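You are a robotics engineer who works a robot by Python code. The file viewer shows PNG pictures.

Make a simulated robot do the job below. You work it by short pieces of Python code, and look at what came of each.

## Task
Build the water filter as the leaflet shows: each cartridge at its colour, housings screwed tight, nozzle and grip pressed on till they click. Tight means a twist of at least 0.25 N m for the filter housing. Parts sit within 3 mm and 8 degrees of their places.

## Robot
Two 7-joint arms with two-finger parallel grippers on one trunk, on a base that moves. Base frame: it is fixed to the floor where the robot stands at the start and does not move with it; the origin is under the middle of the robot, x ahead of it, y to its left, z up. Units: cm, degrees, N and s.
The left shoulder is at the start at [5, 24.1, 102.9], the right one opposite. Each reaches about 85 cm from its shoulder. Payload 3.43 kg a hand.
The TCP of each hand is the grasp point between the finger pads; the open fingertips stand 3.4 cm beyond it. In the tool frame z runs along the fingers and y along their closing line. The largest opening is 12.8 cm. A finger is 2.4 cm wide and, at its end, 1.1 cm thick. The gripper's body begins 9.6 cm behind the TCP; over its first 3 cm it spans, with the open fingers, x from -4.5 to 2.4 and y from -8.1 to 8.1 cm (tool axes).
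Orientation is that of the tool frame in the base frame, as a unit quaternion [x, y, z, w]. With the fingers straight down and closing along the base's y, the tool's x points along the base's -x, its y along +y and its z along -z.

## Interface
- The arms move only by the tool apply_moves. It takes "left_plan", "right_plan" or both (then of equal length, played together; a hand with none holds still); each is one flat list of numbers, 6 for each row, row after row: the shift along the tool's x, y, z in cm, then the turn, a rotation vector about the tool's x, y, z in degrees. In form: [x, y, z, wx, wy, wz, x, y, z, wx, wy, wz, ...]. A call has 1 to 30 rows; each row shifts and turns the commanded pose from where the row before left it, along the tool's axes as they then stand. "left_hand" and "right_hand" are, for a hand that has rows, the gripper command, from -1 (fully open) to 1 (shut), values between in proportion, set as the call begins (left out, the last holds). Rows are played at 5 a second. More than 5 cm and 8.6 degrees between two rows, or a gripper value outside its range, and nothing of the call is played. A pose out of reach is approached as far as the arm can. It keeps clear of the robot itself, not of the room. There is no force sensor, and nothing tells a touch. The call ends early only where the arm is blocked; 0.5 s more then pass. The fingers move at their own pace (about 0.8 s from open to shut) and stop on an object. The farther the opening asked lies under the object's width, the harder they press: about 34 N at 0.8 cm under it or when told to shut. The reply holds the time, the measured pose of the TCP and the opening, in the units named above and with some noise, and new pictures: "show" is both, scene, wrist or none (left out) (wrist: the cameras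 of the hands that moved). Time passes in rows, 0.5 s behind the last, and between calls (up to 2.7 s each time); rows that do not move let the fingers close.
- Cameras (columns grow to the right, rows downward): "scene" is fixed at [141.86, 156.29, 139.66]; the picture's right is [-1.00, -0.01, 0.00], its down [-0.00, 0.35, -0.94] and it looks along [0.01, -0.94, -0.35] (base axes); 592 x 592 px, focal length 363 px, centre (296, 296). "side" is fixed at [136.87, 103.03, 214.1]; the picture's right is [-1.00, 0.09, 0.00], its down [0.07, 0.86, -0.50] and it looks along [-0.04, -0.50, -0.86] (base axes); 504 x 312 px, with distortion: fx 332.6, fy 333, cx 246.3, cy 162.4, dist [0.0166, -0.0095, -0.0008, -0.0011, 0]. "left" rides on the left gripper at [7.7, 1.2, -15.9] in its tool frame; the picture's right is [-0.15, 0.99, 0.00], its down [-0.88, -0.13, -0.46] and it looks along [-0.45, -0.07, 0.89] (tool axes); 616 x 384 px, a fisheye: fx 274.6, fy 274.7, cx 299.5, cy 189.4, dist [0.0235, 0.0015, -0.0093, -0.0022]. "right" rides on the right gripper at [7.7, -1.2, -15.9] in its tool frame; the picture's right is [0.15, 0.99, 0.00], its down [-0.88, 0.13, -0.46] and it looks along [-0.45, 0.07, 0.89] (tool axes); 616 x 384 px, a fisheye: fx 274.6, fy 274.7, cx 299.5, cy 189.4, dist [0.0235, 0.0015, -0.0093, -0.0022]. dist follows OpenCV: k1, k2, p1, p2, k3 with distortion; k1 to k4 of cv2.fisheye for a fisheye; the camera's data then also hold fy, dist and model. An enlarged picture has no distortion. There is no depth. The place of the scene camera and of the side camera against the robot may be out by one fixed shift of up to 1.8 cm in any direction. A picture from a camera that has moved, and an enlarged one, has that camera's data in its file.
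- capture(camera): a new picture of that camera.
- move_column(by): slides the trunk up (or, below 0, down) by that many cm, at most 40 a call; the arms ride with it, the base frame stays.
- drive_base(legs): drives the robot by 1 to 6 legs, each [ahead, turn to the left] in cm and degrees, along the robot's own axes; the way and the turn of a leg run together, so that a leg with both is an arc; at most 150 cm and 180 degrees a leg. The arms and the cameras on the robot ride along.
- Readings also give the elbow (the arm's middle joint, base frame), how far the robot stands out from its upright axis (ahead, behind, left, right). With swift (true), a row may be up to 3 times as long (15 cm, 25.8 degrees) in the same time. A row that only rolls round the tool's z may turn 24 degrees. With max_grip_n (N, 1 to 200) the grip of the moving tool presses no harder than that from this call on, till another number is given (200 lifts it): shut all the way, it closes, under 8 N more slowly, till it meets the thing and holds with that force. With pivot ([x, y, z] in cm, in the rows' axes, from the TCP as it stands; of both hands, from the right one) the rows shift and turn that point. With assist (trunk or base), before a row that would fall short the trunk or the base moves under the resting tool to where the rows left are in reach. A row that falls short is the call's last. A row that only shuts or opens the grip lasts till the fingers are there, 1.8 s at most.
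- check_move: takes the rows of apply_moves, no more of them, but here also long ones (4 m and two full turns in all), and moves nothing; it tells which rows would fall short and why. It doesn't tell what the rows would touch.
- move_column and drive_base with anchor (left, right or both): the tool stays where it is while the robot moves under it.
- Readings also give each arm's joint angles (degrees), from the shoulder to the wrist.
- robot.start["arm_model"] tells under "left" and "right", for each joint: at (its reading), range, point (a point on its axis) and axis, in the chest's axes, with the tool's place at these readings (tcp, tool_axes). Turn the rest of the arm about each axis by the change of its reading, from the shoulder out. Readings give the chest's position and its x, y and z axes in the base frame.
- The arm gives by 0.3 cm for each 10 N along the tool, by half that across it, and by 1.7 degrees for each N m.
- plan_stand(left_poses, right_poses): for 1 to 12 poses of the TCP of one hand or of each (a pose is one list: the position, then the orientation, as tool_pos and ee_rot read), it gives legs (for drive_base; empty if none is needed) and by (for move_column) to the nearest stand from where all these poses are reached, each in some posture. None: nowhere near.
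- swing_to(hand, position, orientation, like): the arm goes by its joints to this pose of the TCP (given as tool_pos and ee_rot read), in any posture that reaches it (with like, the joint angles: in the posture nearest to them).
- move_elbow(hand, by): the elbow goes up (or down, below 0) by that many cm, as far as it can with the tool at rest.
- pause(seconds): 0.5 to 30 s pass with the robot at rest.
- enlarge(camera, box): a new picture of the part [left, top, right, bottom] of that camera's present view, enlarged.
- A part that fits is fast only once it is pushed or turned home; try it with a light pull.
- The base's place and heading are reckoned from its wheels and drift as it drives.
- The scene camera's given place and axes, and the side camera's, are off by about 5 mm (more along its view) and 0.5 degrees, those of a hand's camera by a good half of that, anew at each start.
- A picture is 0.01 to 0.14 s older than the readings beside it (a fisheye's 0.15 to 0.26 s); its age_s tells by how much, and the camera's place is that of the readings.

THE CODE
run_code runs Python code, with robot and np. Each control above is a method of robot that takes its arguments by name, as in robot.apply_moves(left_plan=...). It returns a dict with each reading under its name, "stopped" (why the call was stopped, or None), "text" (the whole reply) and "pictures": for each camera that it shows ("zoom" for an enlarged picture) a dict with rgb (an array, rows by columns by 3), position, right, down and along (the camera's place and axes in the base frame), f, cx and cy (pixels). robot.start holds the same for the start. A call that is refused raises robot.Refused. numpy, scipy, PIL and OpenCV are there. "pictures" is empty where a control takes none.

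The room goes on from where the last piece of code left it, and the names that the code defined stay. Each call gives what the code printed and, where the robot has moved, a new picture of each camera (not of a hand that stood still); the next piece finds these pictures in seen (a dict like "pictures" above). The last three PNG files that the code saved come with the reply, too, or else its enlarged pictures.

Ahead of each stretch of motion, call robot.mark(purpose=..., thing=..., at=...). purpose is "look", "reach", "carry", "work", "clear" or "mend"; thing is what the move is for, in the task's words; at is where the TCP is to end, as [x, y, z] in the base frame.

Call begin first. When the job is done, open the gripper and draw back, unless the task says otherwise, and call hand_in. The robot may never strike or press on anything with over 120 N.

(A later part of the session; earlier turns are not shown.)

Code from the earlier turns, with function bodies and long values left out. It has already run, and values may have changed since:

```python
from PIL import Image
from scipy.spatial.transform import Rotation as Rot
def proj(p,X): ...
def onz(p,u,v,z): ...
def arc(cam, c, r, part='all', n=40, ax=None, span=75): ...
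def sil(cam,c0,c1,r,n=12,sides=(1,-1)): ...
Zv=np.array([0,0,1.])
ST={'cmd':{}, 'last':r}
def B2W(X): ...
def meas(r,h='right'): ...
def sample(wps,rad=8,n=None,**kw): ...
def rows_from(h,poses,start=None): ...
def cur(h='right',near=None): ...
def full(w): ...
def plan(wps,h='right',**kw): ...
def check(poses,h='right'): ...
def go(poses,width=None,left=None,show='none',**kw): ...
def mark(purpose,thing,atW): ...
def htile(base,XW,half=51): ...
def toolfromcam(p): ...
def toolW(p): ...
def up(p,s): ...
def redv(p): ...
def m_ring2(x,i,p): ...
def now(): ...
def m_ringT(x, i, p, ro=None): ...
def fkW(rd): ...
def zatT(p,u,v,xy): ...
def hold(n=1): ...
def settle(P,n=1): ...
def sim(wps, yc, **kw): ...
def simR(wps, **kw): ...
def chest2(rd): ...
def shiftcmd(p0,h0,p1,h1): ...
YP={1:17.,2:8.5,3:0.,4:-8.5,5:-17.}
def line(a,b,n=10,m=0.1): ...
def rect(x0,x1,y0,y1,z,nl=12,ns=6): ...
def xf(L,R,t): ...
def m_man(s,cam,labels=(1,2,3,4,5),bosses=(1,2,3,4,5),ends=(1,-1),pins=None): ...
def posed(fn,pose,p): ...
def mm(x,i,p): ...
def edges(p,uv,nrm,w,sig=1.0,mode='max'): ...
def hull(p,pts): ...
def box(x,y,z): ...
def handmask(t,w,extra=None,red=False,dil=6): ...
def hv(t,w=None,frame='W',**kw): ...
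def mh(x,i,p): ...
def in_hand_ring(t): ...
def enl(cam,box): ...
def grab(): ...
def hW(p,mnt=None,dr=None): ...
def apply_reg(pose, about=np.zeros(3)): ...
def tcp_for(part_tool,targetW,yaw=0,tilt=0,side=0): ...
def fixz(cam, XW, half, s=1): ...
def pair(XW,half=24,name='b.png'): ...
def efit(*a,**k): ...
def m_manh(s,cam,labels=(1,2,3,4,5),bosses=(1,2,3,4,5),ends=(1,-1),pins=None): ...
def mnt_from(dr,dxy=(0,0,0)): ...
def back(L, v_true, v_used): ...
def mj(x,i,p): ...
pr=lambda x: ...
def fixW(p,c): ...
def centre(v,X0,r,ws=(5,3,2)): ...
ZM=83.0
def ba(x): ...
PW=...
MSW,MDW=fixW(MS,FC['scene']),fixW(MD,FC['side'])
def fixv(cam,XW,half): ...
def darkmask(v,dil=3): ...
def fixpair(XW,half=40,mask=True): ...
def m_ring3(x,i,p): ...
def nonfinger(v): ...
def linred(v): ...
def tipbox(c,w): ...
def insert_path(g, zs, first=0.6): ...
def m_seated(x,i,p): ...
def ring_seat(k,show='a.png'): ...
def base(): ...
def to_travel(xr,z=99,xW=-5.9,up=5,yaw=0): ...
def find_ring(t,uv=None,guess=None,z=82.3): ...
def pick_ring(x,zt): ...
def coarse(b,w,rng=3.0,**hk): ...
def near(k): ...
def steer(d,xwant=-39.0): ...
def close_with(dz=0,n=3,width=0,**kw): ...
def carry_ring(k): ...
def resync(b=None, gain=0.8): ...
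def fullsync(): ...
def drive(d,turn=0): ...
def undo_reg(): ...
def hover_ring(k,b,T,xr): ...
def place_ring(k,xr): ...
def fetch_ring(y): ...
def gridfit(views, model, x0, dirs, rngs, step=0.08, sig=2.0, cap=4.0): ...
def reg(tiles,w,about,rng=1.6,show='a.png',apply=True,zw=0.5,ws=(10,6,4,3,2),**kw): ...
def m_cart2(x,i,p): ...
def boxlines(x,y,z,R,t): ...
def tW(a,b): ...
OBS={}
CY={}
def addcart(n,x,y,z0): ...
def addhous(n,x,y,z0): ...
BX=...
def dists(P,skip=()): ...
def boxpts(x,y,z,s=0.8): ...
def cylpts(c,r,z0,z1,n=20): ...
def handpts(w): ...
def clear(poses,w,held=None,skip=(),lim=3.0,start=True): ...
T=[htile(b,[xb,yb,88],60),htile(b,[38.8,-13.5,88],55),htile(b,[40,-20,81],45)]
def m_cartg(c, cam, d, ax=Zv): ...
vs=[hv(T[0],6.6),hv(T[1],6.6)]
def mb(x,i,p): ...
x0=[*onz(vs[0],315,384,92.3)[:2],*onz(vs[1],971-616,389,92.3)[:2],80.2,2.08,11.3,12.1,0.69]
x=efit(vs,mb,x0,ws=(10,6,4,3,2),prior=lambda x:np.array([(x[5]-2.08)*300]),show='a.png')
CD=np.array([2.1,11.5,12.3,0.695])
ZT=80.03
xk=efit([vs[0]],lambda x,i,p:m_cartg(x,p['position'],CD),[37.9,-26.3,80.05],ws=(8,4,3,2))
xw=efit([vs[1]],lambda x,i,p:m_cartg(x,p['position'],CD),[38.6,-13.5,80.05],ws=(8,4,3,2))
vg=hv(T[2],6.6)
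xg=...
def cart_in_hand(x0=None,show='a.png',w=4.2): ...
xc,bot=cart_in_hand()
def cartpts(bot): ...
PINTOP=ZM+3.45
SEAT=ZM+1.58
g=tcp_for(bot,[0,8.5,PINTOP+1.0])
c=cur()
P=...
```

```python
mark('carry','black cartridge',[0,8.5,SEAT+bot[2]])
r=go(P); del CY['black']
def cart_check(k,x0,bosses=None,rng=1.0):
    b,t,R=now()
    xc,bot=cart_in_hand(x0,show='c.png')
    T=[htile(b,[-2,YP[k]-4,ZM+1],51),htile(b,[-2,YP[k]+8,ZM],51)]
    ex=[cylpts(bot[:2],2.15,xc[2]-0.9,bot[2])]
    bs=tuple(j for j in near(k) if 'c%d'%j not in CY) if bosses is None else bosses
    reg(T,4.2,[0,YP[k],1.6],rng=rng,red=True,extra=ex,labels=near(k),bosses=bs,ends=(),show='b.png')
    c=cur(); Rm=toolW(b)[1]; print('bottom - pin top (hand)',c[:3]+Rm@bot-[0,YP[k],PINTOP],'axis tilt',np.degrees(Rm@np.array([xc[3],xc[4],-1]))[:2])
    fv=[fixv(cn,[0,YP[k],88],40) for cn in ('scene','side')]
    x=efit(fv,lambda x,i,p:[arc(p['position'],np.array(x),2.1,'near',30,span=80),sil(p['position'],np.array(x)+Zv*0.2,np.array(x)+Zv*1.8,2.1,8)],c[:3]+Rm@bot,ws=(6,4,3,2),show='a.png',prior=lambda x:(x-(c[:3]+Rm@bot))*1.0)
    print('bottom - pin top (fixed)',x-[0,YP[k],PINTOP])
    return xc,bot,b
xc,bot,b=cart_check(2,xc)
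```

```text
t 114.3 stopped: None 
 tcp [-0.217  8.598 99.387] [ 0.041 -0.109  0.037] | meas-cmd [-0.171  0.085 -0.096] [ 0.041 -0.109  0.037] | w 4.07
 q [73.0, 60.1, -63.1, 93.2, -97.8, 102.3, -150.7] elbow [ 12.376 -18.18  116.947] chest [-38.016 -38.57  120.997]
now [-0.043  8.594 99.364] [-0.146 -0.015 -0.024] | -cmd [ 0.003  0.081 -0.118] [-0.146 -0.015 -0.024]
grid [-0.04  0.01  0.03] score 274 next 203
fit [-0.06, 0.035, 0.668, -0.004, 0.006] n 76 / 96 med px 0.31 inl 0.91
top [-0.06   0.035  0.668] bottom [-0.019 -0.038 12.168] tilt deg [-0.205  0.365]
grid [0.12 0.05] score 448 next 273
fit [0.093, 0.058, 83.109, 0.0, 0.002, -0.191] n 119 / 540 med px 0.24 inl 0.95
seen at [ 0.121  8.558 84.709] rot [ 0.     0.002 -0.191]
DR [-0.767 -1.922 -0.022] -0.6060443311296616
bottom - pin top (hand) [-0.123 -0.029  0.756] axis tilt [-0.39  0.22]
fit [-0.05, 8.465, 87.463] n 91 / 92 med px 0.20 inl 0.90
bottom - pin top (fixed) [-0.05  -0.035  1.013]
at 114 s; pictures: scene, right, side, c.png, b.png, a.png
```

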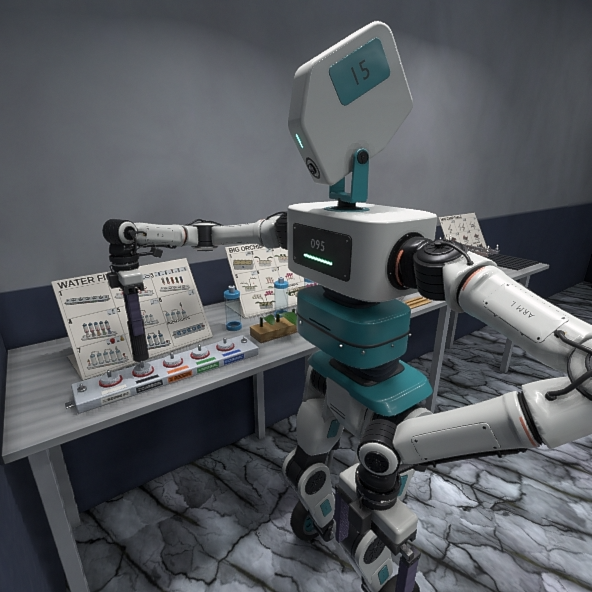

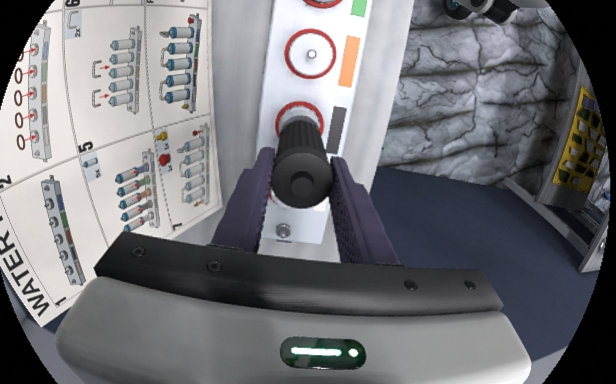

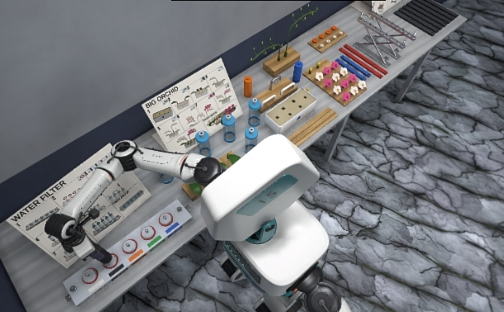

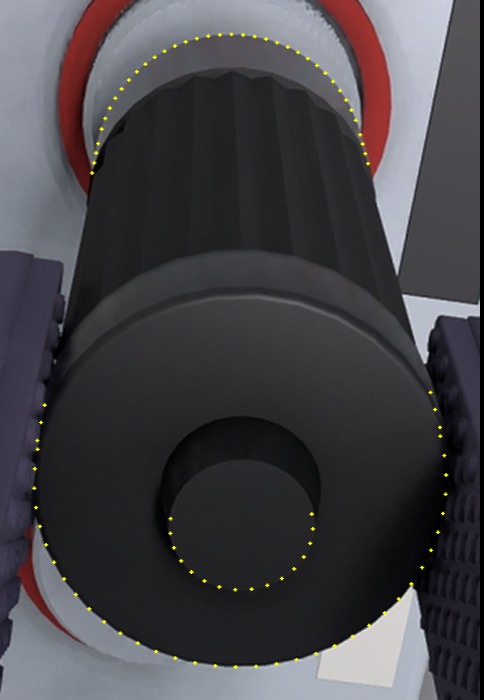

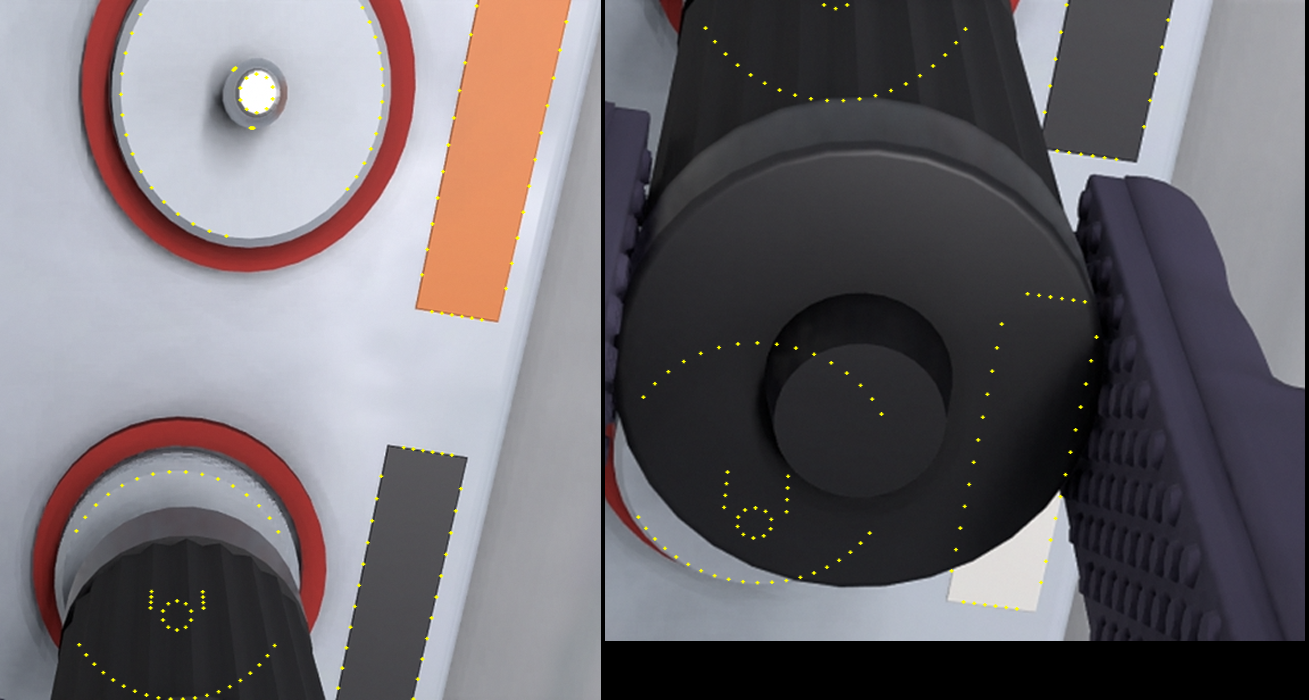

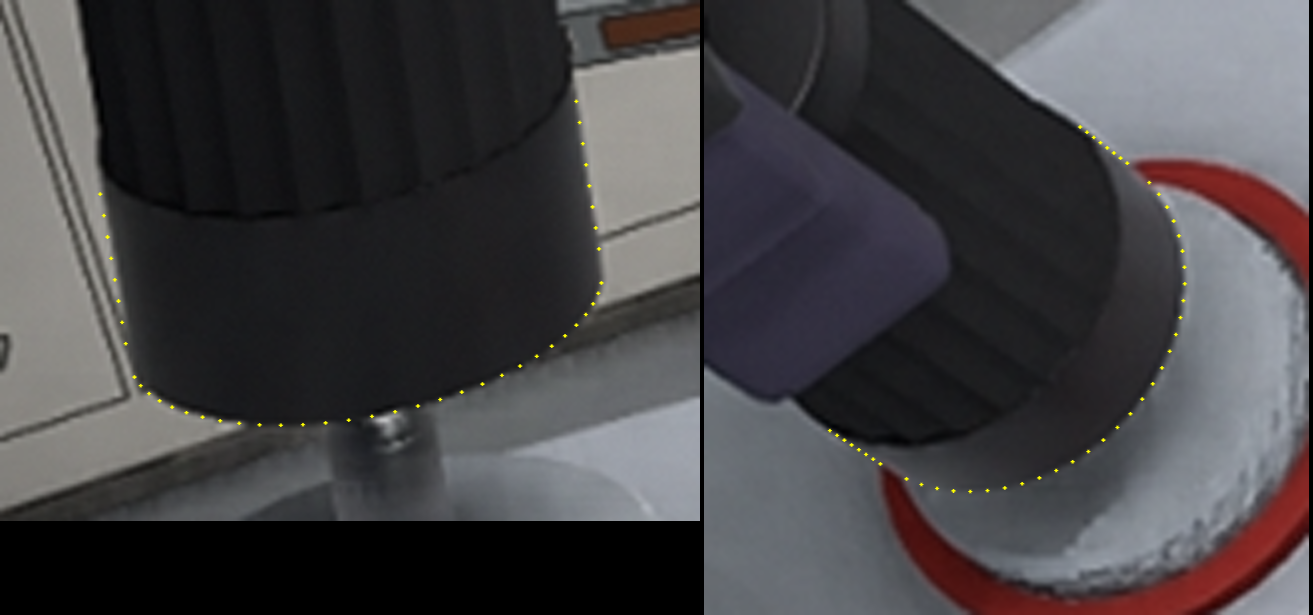

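```python
def push_down(dx,dy,depth,steps,first=0.8,**kw):
    g=cur()+[dx,dy,-depth,0,0,0]
    zs=[depth*(1-s) for s in steps]
    z0=B2W(meas(ST['last'])[0])[2]
    r=go(insert_path(g,zs,first=first),**kw); print('went down',z0-B2W(meas(r)[0])[2],'of',depth); return r
def cart_fixed(k,z,show='a.png'):
    fv=[fixv(cn,[0,YP[k],z+2],40) for cn in ('scene','side')]; x0=np.array([0,YP[k],z])
    x=efit(fv,lambda x,i,p:[arc(p['position'],np.array(x),2.1,'near',30,span=80),sil(p['position'],np.array(x)+Zv*0.2,np.array(x)+Zv*1.8,2.1,8)],x0,ws=(6,4,3,2),show=show,prior=lambda x:(x-x0)*1.0)
    print('bottom - seat',x-[0,YP[k],SEAT]); return x
resync(b)
mark('work','black cartridge',[0,8.5,SEAT+12.0])
r=push_down(0.09,0.03,2.87+0.15,[0.1,0.25,0.42,0.6,0.78,0.92,1.0])
x=cart_fixed(2,SEAT); pair([0,8.5,88],32);
```

```text
t 116.0 stopped: None 
 tcp [-0.094  8.479 96.438] [ 0.231 -0.109  0.037] | meas-cmd [-0.018 -0.005  0.084] [ 0.083 -0.059  0.032] | w 4.07
 q [69.9, 60.4, -64.2, 93.1, -99.3, 98.6, -151.2] elbow [ 12.796 -18.477 116.048] chest [-37.986 -38.763 120.898]
went down 2.8400000000000034 of 3.02
fit [0.103, 8.452, 84.582] n 87 / 92 med px 0.19 inl 0.91
bottom - seat [ 0.103 -0.048  0.002]
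at 116 s; pictures: scene, right, side, a.png, b.png
```

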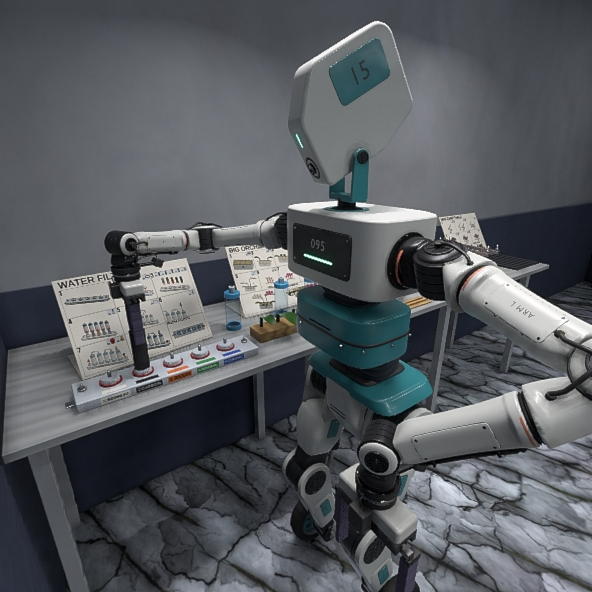

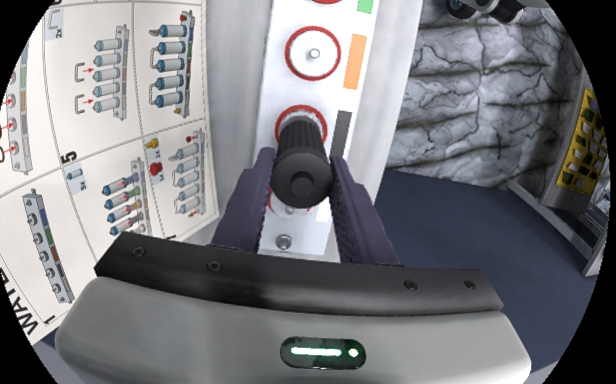

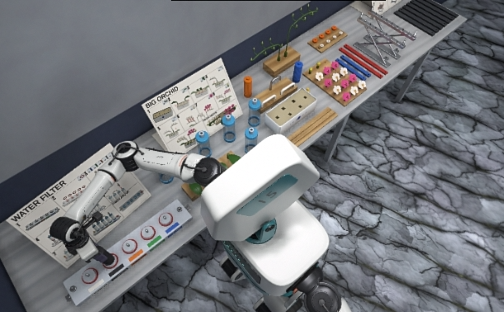

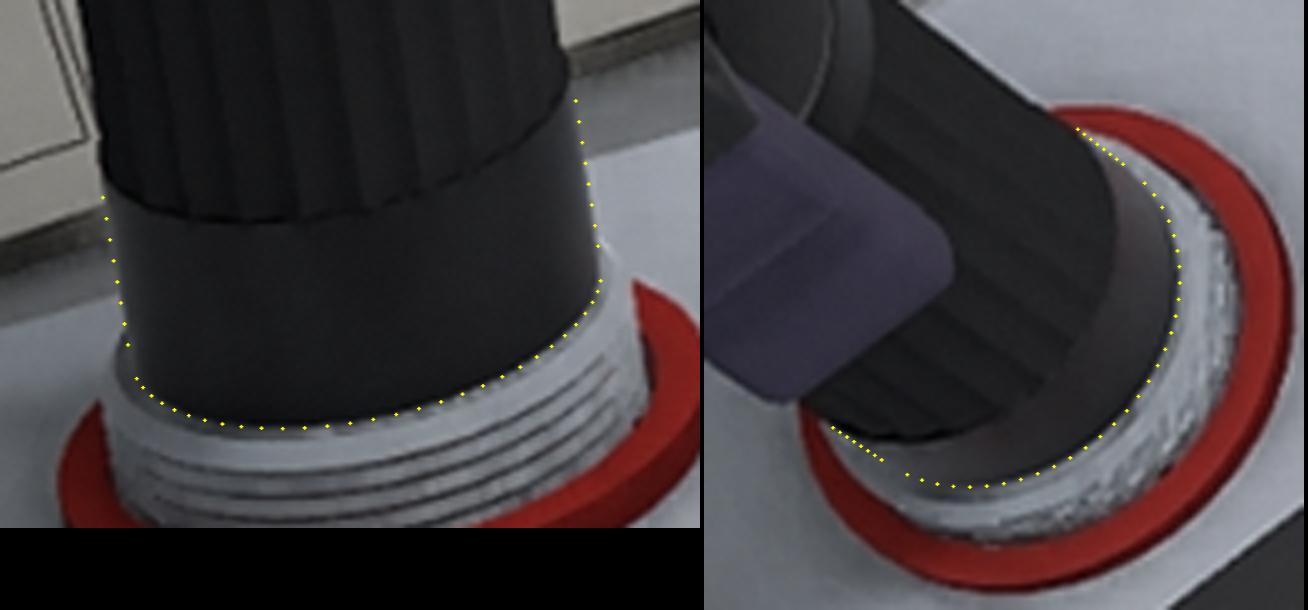

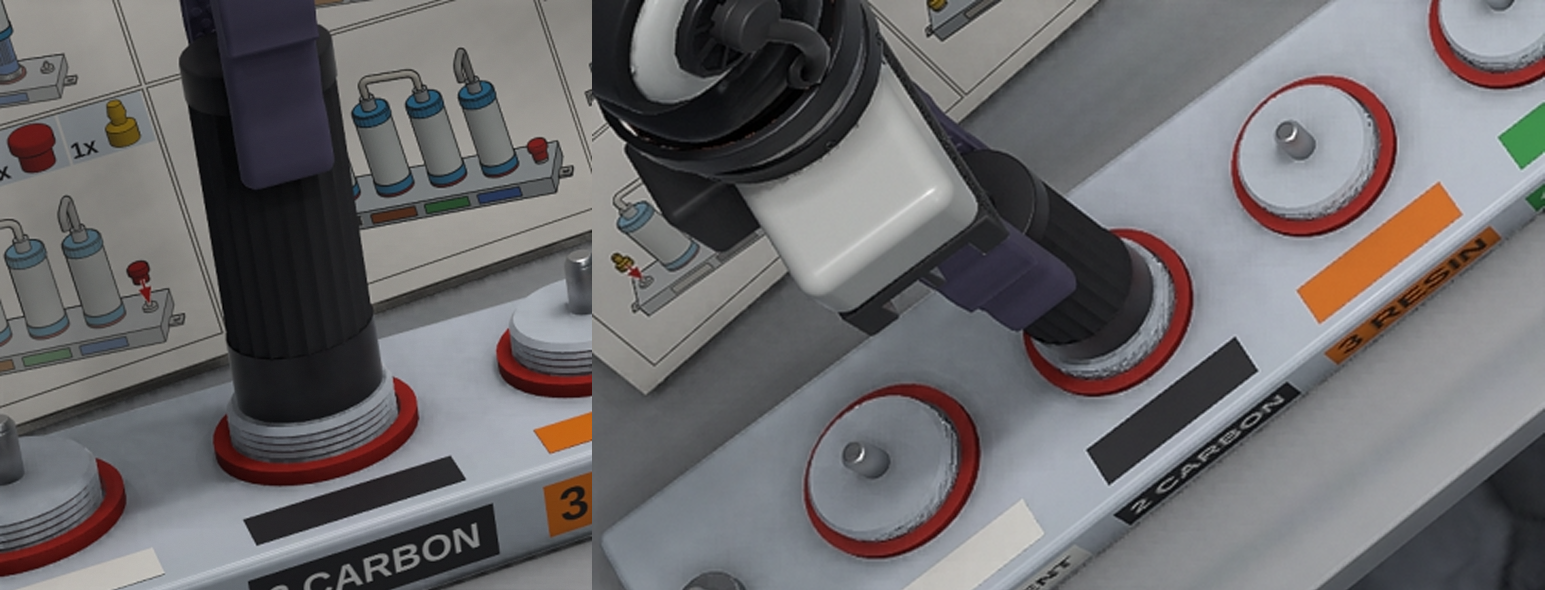

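```python
addcart('c2',0,8.5,SEAT)
mark('clear','black cartridge',[1,8,104]); r=go(hold(1),width=6.6)
c=cur()
P=settle(plan([[c[0],c[1],106,0],[16,-3,114,-45],[33,-12.5,114,-86],[38.2,-13.5,108,-90],[38.3,-13.5,99.5,-90]],rad=[5,8,5,3],v0=1.5,v1=0.5),1)
print(len(P),check(P)); cl=clear(P,6.6,skip=('table',),lim=4)
assert all(v[0]>1.5 for k,v in cl.items() if k!='c2') and cl['c2'][0]>0.9
mark('reach','white cartridge',[38.55,-13.5,92.6]); r=go(P)
b,t,R=now()
def find_cart(b,xy,w=6.6,rng=1.2,show='a.png'):
    t=htile(b,[*xy,88],60); v=hv(t,w)
    mod=lambda x,i,p:m_cartg(x,p['position'],CD)
    x0=gridfit([v],mod,[*xy,ZT],np.eye(3)[:2],(rng,rng),step=0.06)
    return efit([v],mod,x0,ws=(8,5,3,2),show=show,prior=lambda x:np.array([(x[2]-ZT)*20]))
xw=find_cart(b,[38.55,-13.5])
v=hW(b); print('leaflet corner px',proj(v,OBS['fl TR']))
Image.fromarray(up(b,2)['rgb']).save('b.png')
```

```text
t 116.7 stopped: None 
 tcp [-0.102  8.486 96.428] [ 0.231 -0.109  0.037] | meas-cmd [-0.025  0.001  0.074] [ 0.083 -0.059  0.032] | w 6.55
 q [69.9, 60.4, -64.2, 93.1, -99.3, 98.6, -151.2] elbow [ 12.796 -18.477 116.048] chest [-37.986 -38.763 120.888]
20 right hand would fall short: row 11, 12 (row 11: joint 1, 3, 6 at its end (1 is at the shoulder); short by 3.8 cm and 8.0 degrees; another posture of the arm reaches the last pose; with assist the robot looks for a place from which the rows are in reach)
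clearance {'c2': (1.1, [-0.1, 8.5, 96.4, 0.1]), 'wall': (1.7, [38.3, -13.5, 101.9, -90.0]), 'filter leaflet': (3.8, [32.0, -11.7, 113.3, -82.5])}
t 119.7 stopped: None 
 tcp [ 20.616  -5.305 113.908] [-55.973  -0.15    0.207] | meas-cmd [-17.684   8.195  14.408] [34.027 -0.15   0.207] | w 6.55
 q [168.0, 85.5, -142.7, 84.9, -87.3, 115.4, -127.2] elbow [ 17.194 -32.278 124.368] chest [-37.895 -38.858 121.198]
now [ 20.7    -5.478 114.   ] [-56.157  -0.013   0.223] | -cmd [-17.6     8.022  14.5  ] [33.843 -0.013  0.223]
grid [-0.72 -1.02] score 67 next 56
fit [37.877, -14.549, 80.032] n 37 / 96 med px 0.92 inl 0.57
leaflet corner px [[411.534  38.508]]
at 120 s; pictures: scene, right, side, a.png, b.png
```

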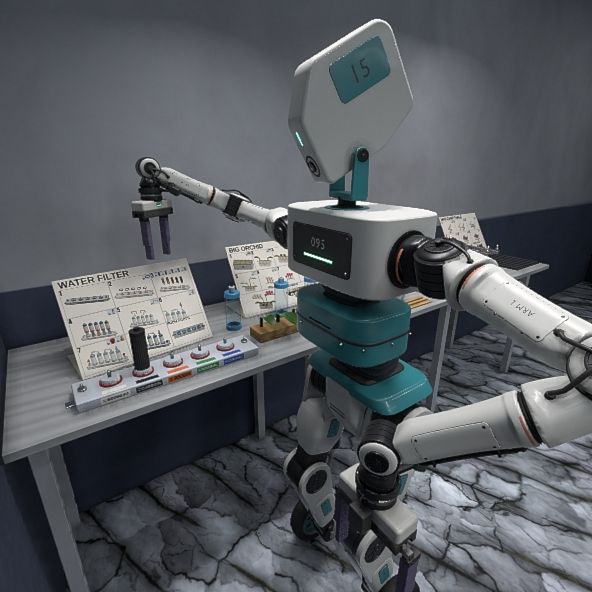

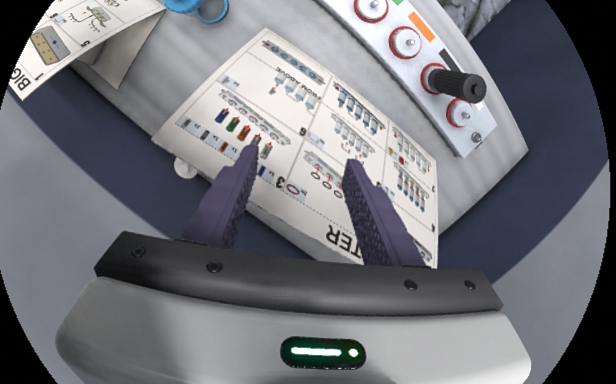

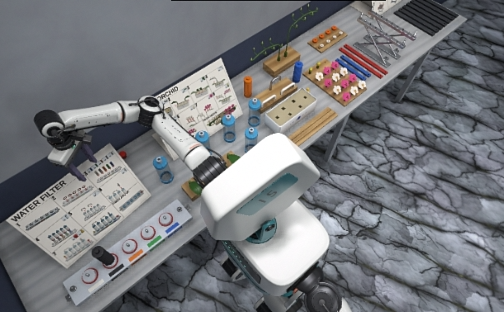

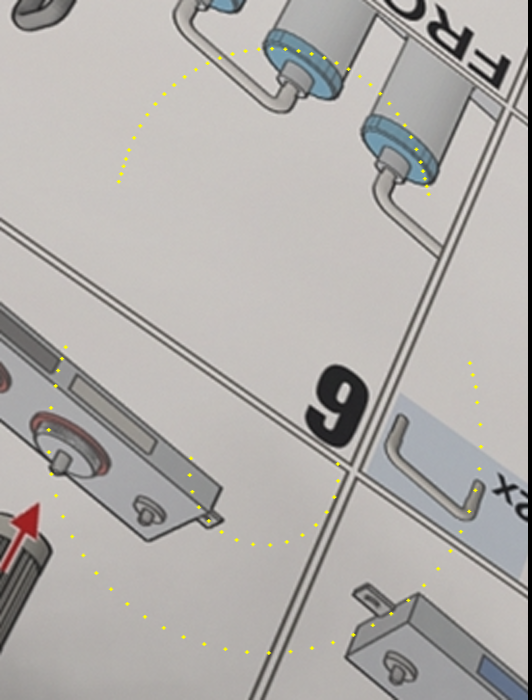

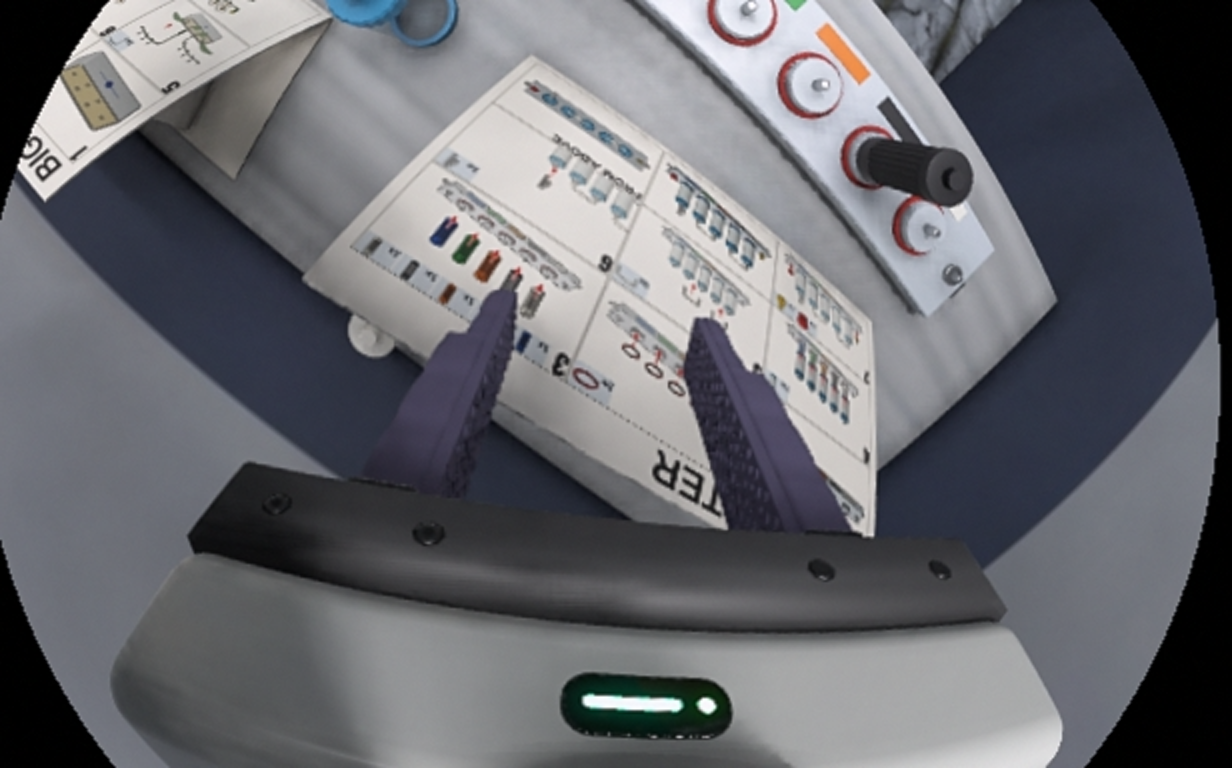

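```python
print(r['text'][:400])
def hardsync():
    b=grab(); pc_,Rc=toolfromcam(b); pm,Rm=meas(ST['last'])
    ST['cmd']['right']=((pc_+pm)/2,Rot.from_matrix([Rc,Rm]).mean().as_matrix())
hardsync(); ST['yawright']=-56; print(cur())
_go=go
def go(poses,force=False,**kw):
    if len(poses)>1 and not force:
        s=check(poses); assert s.startswith('every row'),s
    r=_go(poses,**kw)
    if r['stopped'] or any('short' in k for k in r) or np.linalg.norm(B2W(meas(r)[0])-cur()[:3])>2.5: print('!! did not arrive:',r['text'][:300])
    return r
def ok(P): s=check(P); return 'OK' if s.startswith('every') else s[28:130]
cands={
 'over,tilt':[[28,-9.5,112.5,-75,10],[35.5,-13,111.5,-88,6],[38.3,-13.5,106,-90],[38.3,-13.5,99.5,-90]],
 'over':[[33,-12.5,111.5,-86],[38.2,-13.5,108,-90],[38.3,-13.5,99.5,-90]],
 'over high':[[33,-12.5,113,-86],[38.2,-13.5,108,-90],[38.3,-13.5,99.5,-90]],
 'over fwd':[[33,-7,112.5,-86],[37.5,-10,108,-90],[38.3,-13.5,99.5,-90]],
 'gap':[[22,-22,108,-75],[36,-25,106,-90],[38.3,-13.5,103,-90],[38.3,-13.5,99.5,-90]]}
for k,w in cands.items():
    P=settle(plan(w,rad=4,v0=1.5,v1=0.5),1); print(k,len(P),ok(P)); clear(P,6.6,lim=3)
```

```text
t: 119.7
left_tool_pos: [130.42, 112.68, 75.85]
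left_ee_rot: [-0.312, 0.95, 0.0, 0.001]
left_gripper_width: 12.81
left_joint angles: [68.7, 74.6, -114.6, 122.1, -123.0, 56.9, -121.0]
left_elbow: [107.15, 120.8, 116.64]
right_tool_pos: [189.78, 42.8, 113.93]
right_ee_rot: [0.163, 0.987, 0.002, -0.001]
right_gripper_width: 6.55
right_joint angles: [168.0, 85.5, -142.7, 84.9, -87.3, 115.4, -127.2]
ri
[ 20.658  -5.391 113.954 -56.065  -0.082   0.215]
over,tilt 11  row 1, 2, 3, 4 (row 1: joint 1, 3, 6 at its end (1 is at the shoulder); short by 0.8 cm and 2.0 degre
clearance {'filter leaflet': (2.4, [31.0, -10.9, 112.1, -80.1]), 'wall': (1.7, [38.3, -13.5, 101.9, -90.0])}
over 11  row 1, 2, 3 (row 1: joint 1, 3, 6 at its end (1 is at the shoulder); short by 0.9 cm and 2.0 degrees;
clearance {'filter leaflet': (2.1, [31.3, -11.4, 111.7, -81.3]), 'wall': (1.7, [38.3, -13.5, 101.8, -90.0])}
over high 11  row 1, 2, 3 (row 1: joint 1, 3, 6 at its end (1 is at the shoulder); short by 0.9 cm and 2.0 degrees;
clearance {'wall': (1.7, [38.3, -13.5, 101.8, -90.0])}
over fwd 11 OK
clearance {'filter leaflet': (2.9, [30.0, -6.6, 112.9, -78.6]), 'wall': (1.7, [38.3, -13.3, 99.9, -90.0])}
gap 14  row 1, 2, 3, 4, 5, 10, 11 (row 1: joint 1, 3, 6 at its end (1 is at the shoulder); short by 1.4 cm an
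clearance {'filter leaflet': (1.6, [26.5, -23.0, 107.4, -79.8]), 'wall': (1.7, [38.3, -13.5, 100.0, -90.0])}
at 120 s; pictures: scene, side
```

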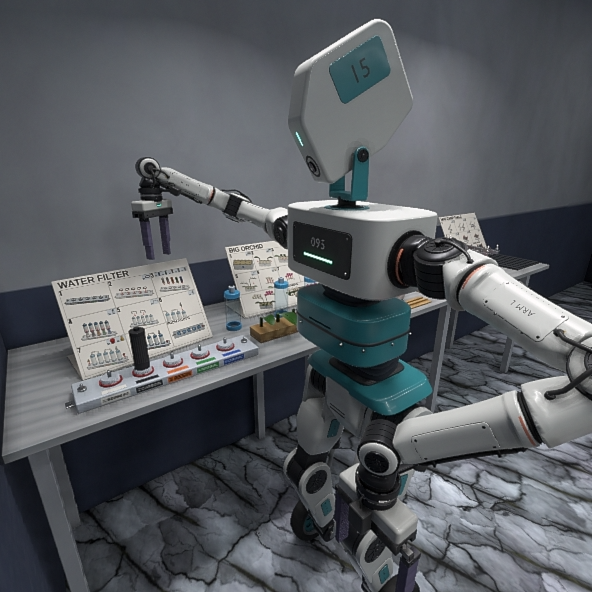

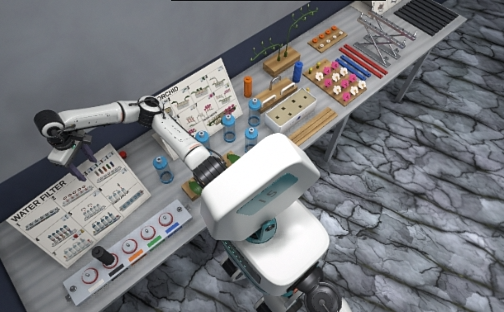

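```python
def seq(wps,start=None,rad=4,step=2):
    P=sample([cur() if start is None else full(start)]+[full(w) for w in wps],rad=rad); return P
def okseq(*Ps):
    P=np.vstack(Ps)
    if len(P)>30: 
        ends=np.cumsum([len(p) for p in Ps])-1; idx=sorted(set(np.round(np.linspace(0,len(P)-1,30-len(ends))).astype(int))|set(ends)); P=P[idx]
    rows,_=rows_from('right',P); s=robot.check_move(right_plan=rows.ravel().tolist())['text']
    if s.startswith('every'): return 'OK'
    import re; k=int(re.search(r'row (\d+)',s).group(1)); return 'FAIL at %s: %s'%(np.round(P[k-1,:4],1),s[28:170])
P1=plan([[33,-7,112.5,-86],[37.5,-10,108,-90],[38.4,-13.5,101,-90],[38.4,-13.5,99,-90]],rad=4,v0=1.5,v1=0.5)
gw=[38.5,-13.5,92.6,-90]; P2=seq([gw],P1[-1]); botw=np.array([0,0,12.6])
ex={'A':[[38.3,-13.7,99,-90],[36,-25.5,104,-90],[27,-26,112.3,-88],[15,-21,112.3,-65],[5,4,112,-15],[0,17,111,0],[0,17,100,0]],
    'B':[[38.2,-13.3,108,-90],[34.5,-9,121.5,-80],[24,0,122.5,-55],[5,14,113,-10],[0,17,107,0],[0,17,100,0]],
    'B2':[[38.2,-13.3,104,-90],[33.5,-5,121.5,-80],[22,3,122.5,-55],[5,14,113,-10],[0,17,107,0],[0,17,100,0]]}
for k,w in ex.items():
    P3=seq(w,gw,rad=5); print(k,len(P3),okseq(P1,P2,P3)); clear(P3,4.2,held=cartpts(botw),skip=('white','table'),start=False,lim=3.5)
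clear(P2,6.6,start=False);
```

```text
A 23 OK
clearance {'grip': (2.5, [38.4, -13.8, 95.6, -90.0]), 'wall': (1.5, [38.5, -13.6, 94.1, -90.0]), 'filter leaflet': (3.1, [38.5, -13.6, 94.1, -90.0]), 'c2': (2.1, [2.5, 10.4, 111.5, -7.6]), 'pin1': (1.1, [0.0, 17.0, 100.0, 0.0])}
B 21 OK
clearance {'grip': (2.8, [38.5, -13.5, 94.1, -90.0]), 'wall': (1.5, [38.5, -13.5, 94.1, -90.0]), 'filter leaflet': (2.6, [30.9, -5.9, 121.7, -71.4]), 'pin1': (1.1, [0.0, 17.0, 100.0, 0.0]), 'c2': (3.4, [1.9, 15.8, 108.8, -3.9])}
B2 21 OK
clearance {'grip': (2.8, [38.5, -13.5, 94.1, -90.0]), 'wall': (1.5, [38.5, -13.5, 94.1, -90.0]), 'filter leaflet': (2.4, [30.2, -2.8, 121.5, -72.8]), 'pin1': (1.1, [0.0, 17.0, 100.0, 0.0]), 'c2': (3.4, [2.0, 15.8, 108.9, -4.0])}
clearance {'wall': (1.5, [38.5, -13.5, 95.3, -90.0]), 'white': (1.2, [38.5, -13.5, 93.0, -90.0]), 'filter leaflet': (1.6, [38.5, -13.5, 92.6, -90.0])}
at 120 s; pictures: scene, side
```

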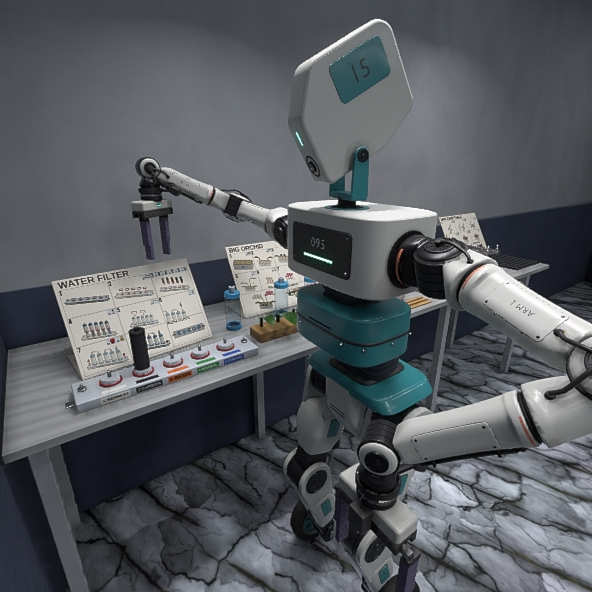

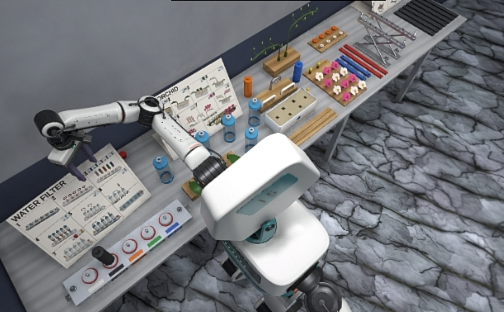

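```python
P1=settle(plan([[33,-7,112.8,-86],[37.3,-10,108,-90],[38.0,-13.5,101,-90],[38.0,-13.5,99,-90]],rad=4,v0=1.5,v1=0.5),2)
mark('reach','white cartridge',[38.5,-13.5,92.6]); r=go(P1)
b,t,R=now(); fullsync()
b=grab()
xw=find_cart(b,[38.55,-13.5])
print('leaflet corner px',proj(hW(b),OBS['fl TR'])*2)
Image.fromarray(up(b,2)['rgb']).save('b.png')
```

```text
t 122.2 stopped: None 
 tcp [ 37.93  -13.658  98.868] [-90.041  -0.103  -0.051] | meas-cmd [-0.07  -0.158 -0.132] [-0.041 -0.103 -0.051] | w 6.55
 q [132.9, 96.3, -120.7, 56.3, -100.3, 97.7, -130.2] elbow [ 17.232 -34.907 118.748] chest [-38.029 -38.819 120.908]
now [ 37.922 -13.564  98.917] [-90.124  -0.078  -0.035] | -cmd [-0.078 -0.064 -0.083] [-0.124 -0.078 -0.035]
grid [0.   0.06] score 336 next 144
fit [38.704, -13.398, 79.553] n 95 / 96 med px 0.47 inl 0.80
leaflet corner px [[471.344  58.892]]
at 122 s; pictures: scene, right, side, a.png, b.png
```

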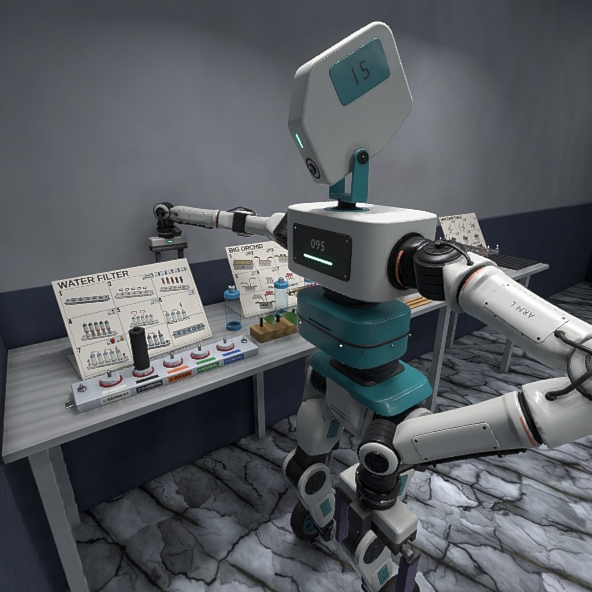

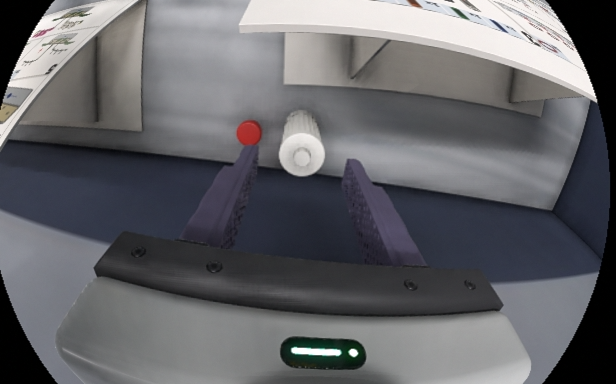

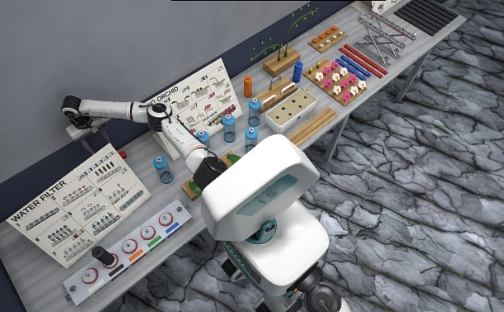

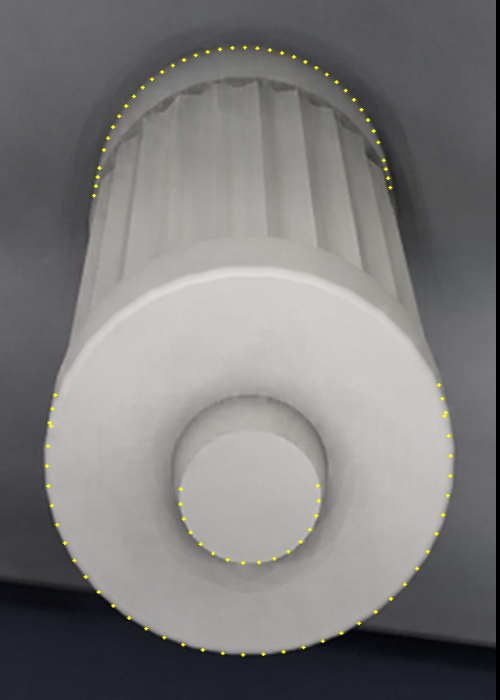

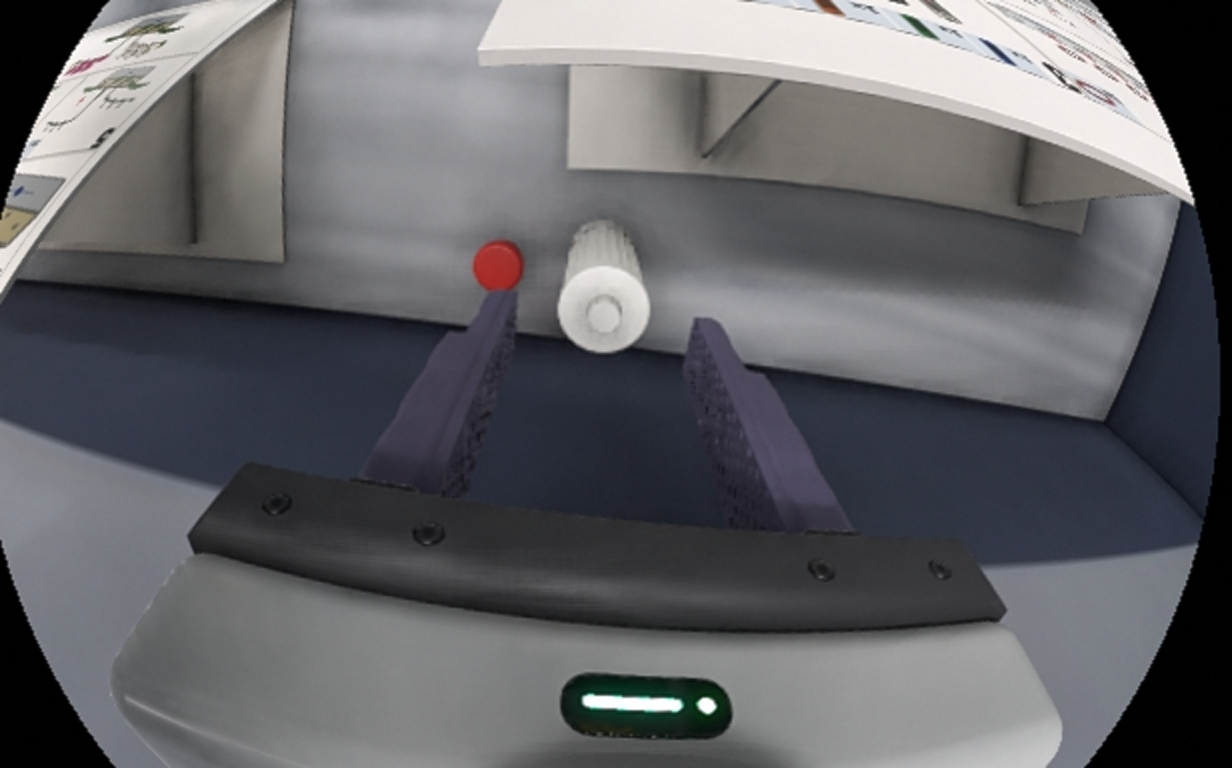

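```python
g=np.array([38.5,-13.42,92.55,-90,0,0])
P=plan([g+[0,0,4,0,0,0],g],rad=2,v1=0.4,acc=0.9,vmax=2.5)
r=go(P)
r=go(hold(1),width=0,max_grip_n=25)
xc,bot=cart_in_hand([0,0,1.0,0,0])
P3=settle(plan([[38.2,-13.3,108,-90],[34.5,-9,122,-80],[24,0,123,-55],[5,14,113.5,-10],[0,17,107.5,0],tcp_for(bot,[0,17,PINTOP+1.0])],rad=5,v0=1.2,v1=0.4,acc=1.4),2)
print(len(P3),ok(P3)); clear(P3,4.2,held=cartpts(bot),skip=('white','table'),lim=3.5);
```

```text
t 123.5 stopped: None 
 tcp [ 38.603 -13.516  92.828] [-90.041   0.256  -0.001] | meas-cmd [ 0.103 -0.096  0.278] [-0.041  0.256 -0.001] | w 6.55
 q [122.0, 94.3, -128.5, 53.0, -88.0, 83.3, -131.4] elbow [ 17.405 -34.498 119.748] chest [-37.932 -38.741 121.148]
t 125.3 stopped: None 
 tcp [ 38.615 -13.5    92.858] [-90.041   0.205   0.102] | meas-cmd [ 0.115 -0.08   0.308] [-0.041  0.205  0.102] | w 4.09
 q [122.1, 94.3, -128.4, 53.0, -88.1, 83.4, -131.4] elbow [ 17.405 -34.498 119.748] chest [-37.924 -38.747 121.128]
grid [0.03 0.01 0.38] score 304 next 220
fit [-0.1, 0.038, 1.68, -0.006, 0.005] n 75 / 96 med px 0.39 inl 0.87
top [-0.1    0.038  1.68 ] bottom [-0.031 -0.022 13.18 ] tilt deg [-0.345  0.3  ]
23 OK
clearance {'grip': (2.8, [38.5, -13.4, 92.6, -90.0]), 'wall': (1.5, [38.5, -13.4, 92.6, -90.0]), 'filter leaflet': (1.5, [38.5, -13.4, 92.6, -90.0]), 'c2': (3.4, [2.1, 15.7, 110.0, -4.2]), 'pin1': (1.1, [-0.0, 17.0, 100.6, 0.0])}
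at 125 s; pictures: scene, right, side, a.png
```

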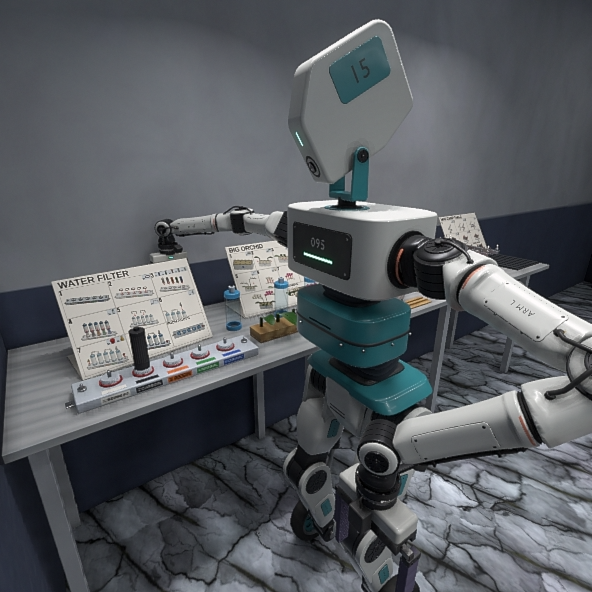

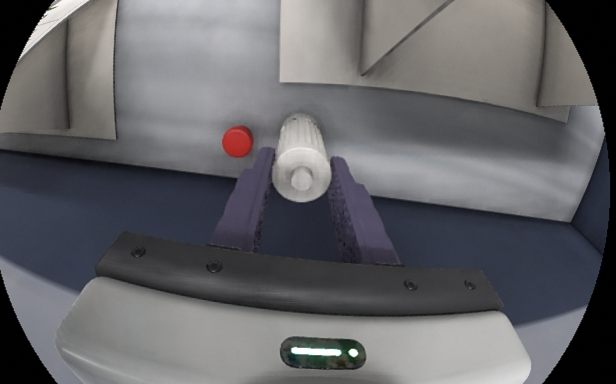

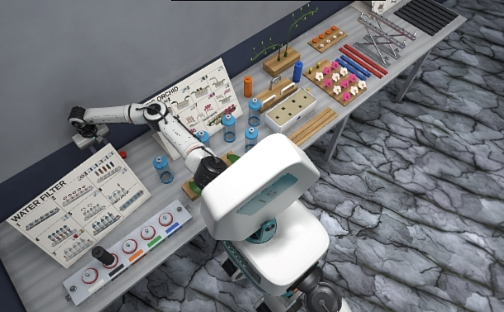

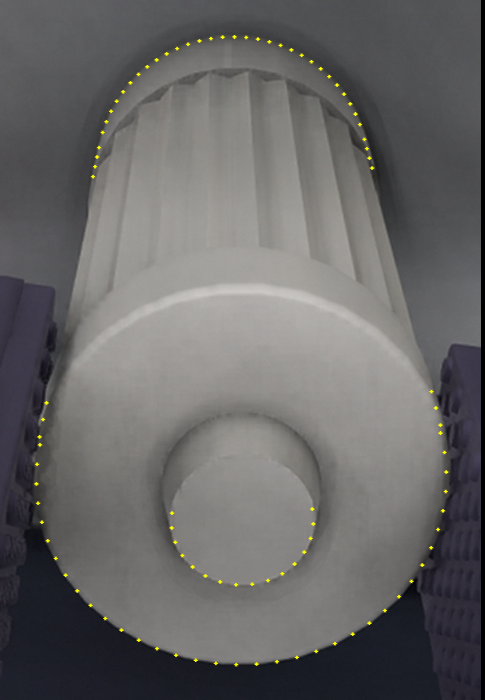

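```python
mark('carry','white cartridge',[0,17,SEAT+12.9])
r=go(P3); del CY['white']
xc,bot,b=cart_check(1,xc)
```

```text
t 130.7 stopped: None 
 tcp [  0.111  17.    100.678] [-0.022 -0.001 -0.362] | meas-cmd [0.133 0.032 0.048] [-0.022 -0.001 -0.362] | w 4.09
 q [109.8, 44.3, -119.2, 67.2, -71.3, 82.1, -162.8] elbow [  6.593 -11.996 127.528] chest [-37.871 -38.826 120.688]
now [  0.173  16.935 100.663] [-0.061  0.061 -0.118] | -cmd [ 0.195 -0.034  0.034] [-0.061  0.061 -0.118]
grid [0.03 0.01 0.03] score 268 next 186
fit [-0.1, 0.051, 1.699, -0.009, 0.006] n 76 / 96 med px 0.30 inl 0.83
top [-0.1    0.051  1.699] bottom [ 0.008 -0.019 13.198] tilt deg [-0.539  0.349]
grid [-0.37  0.05] score 284 next 202
fit [-0.353, 0.066, 82.917, 0.003, 0.0, -0.019] n 78 / 252 med px 0.28 inl 0.94
seen at [-0.348 17.066 84.518] rot [ 0.003  0.    -0.019]
DR [-0.414 -1.988  0.06 ] -0.5871624345565715
bottom - pin top (hand) [ 0.372 -0.091  1.065] axis tilt [-0.467  0.478]
fit [0.585, 16.93, 87.461] n 74 / 92 med px 0.19 inl 0.91
bottom - pin top (fixed) [ 0.585 -0.07   1.011]
at 131 s; pictures: scene, right, side, c.png, b.png, a.png
```

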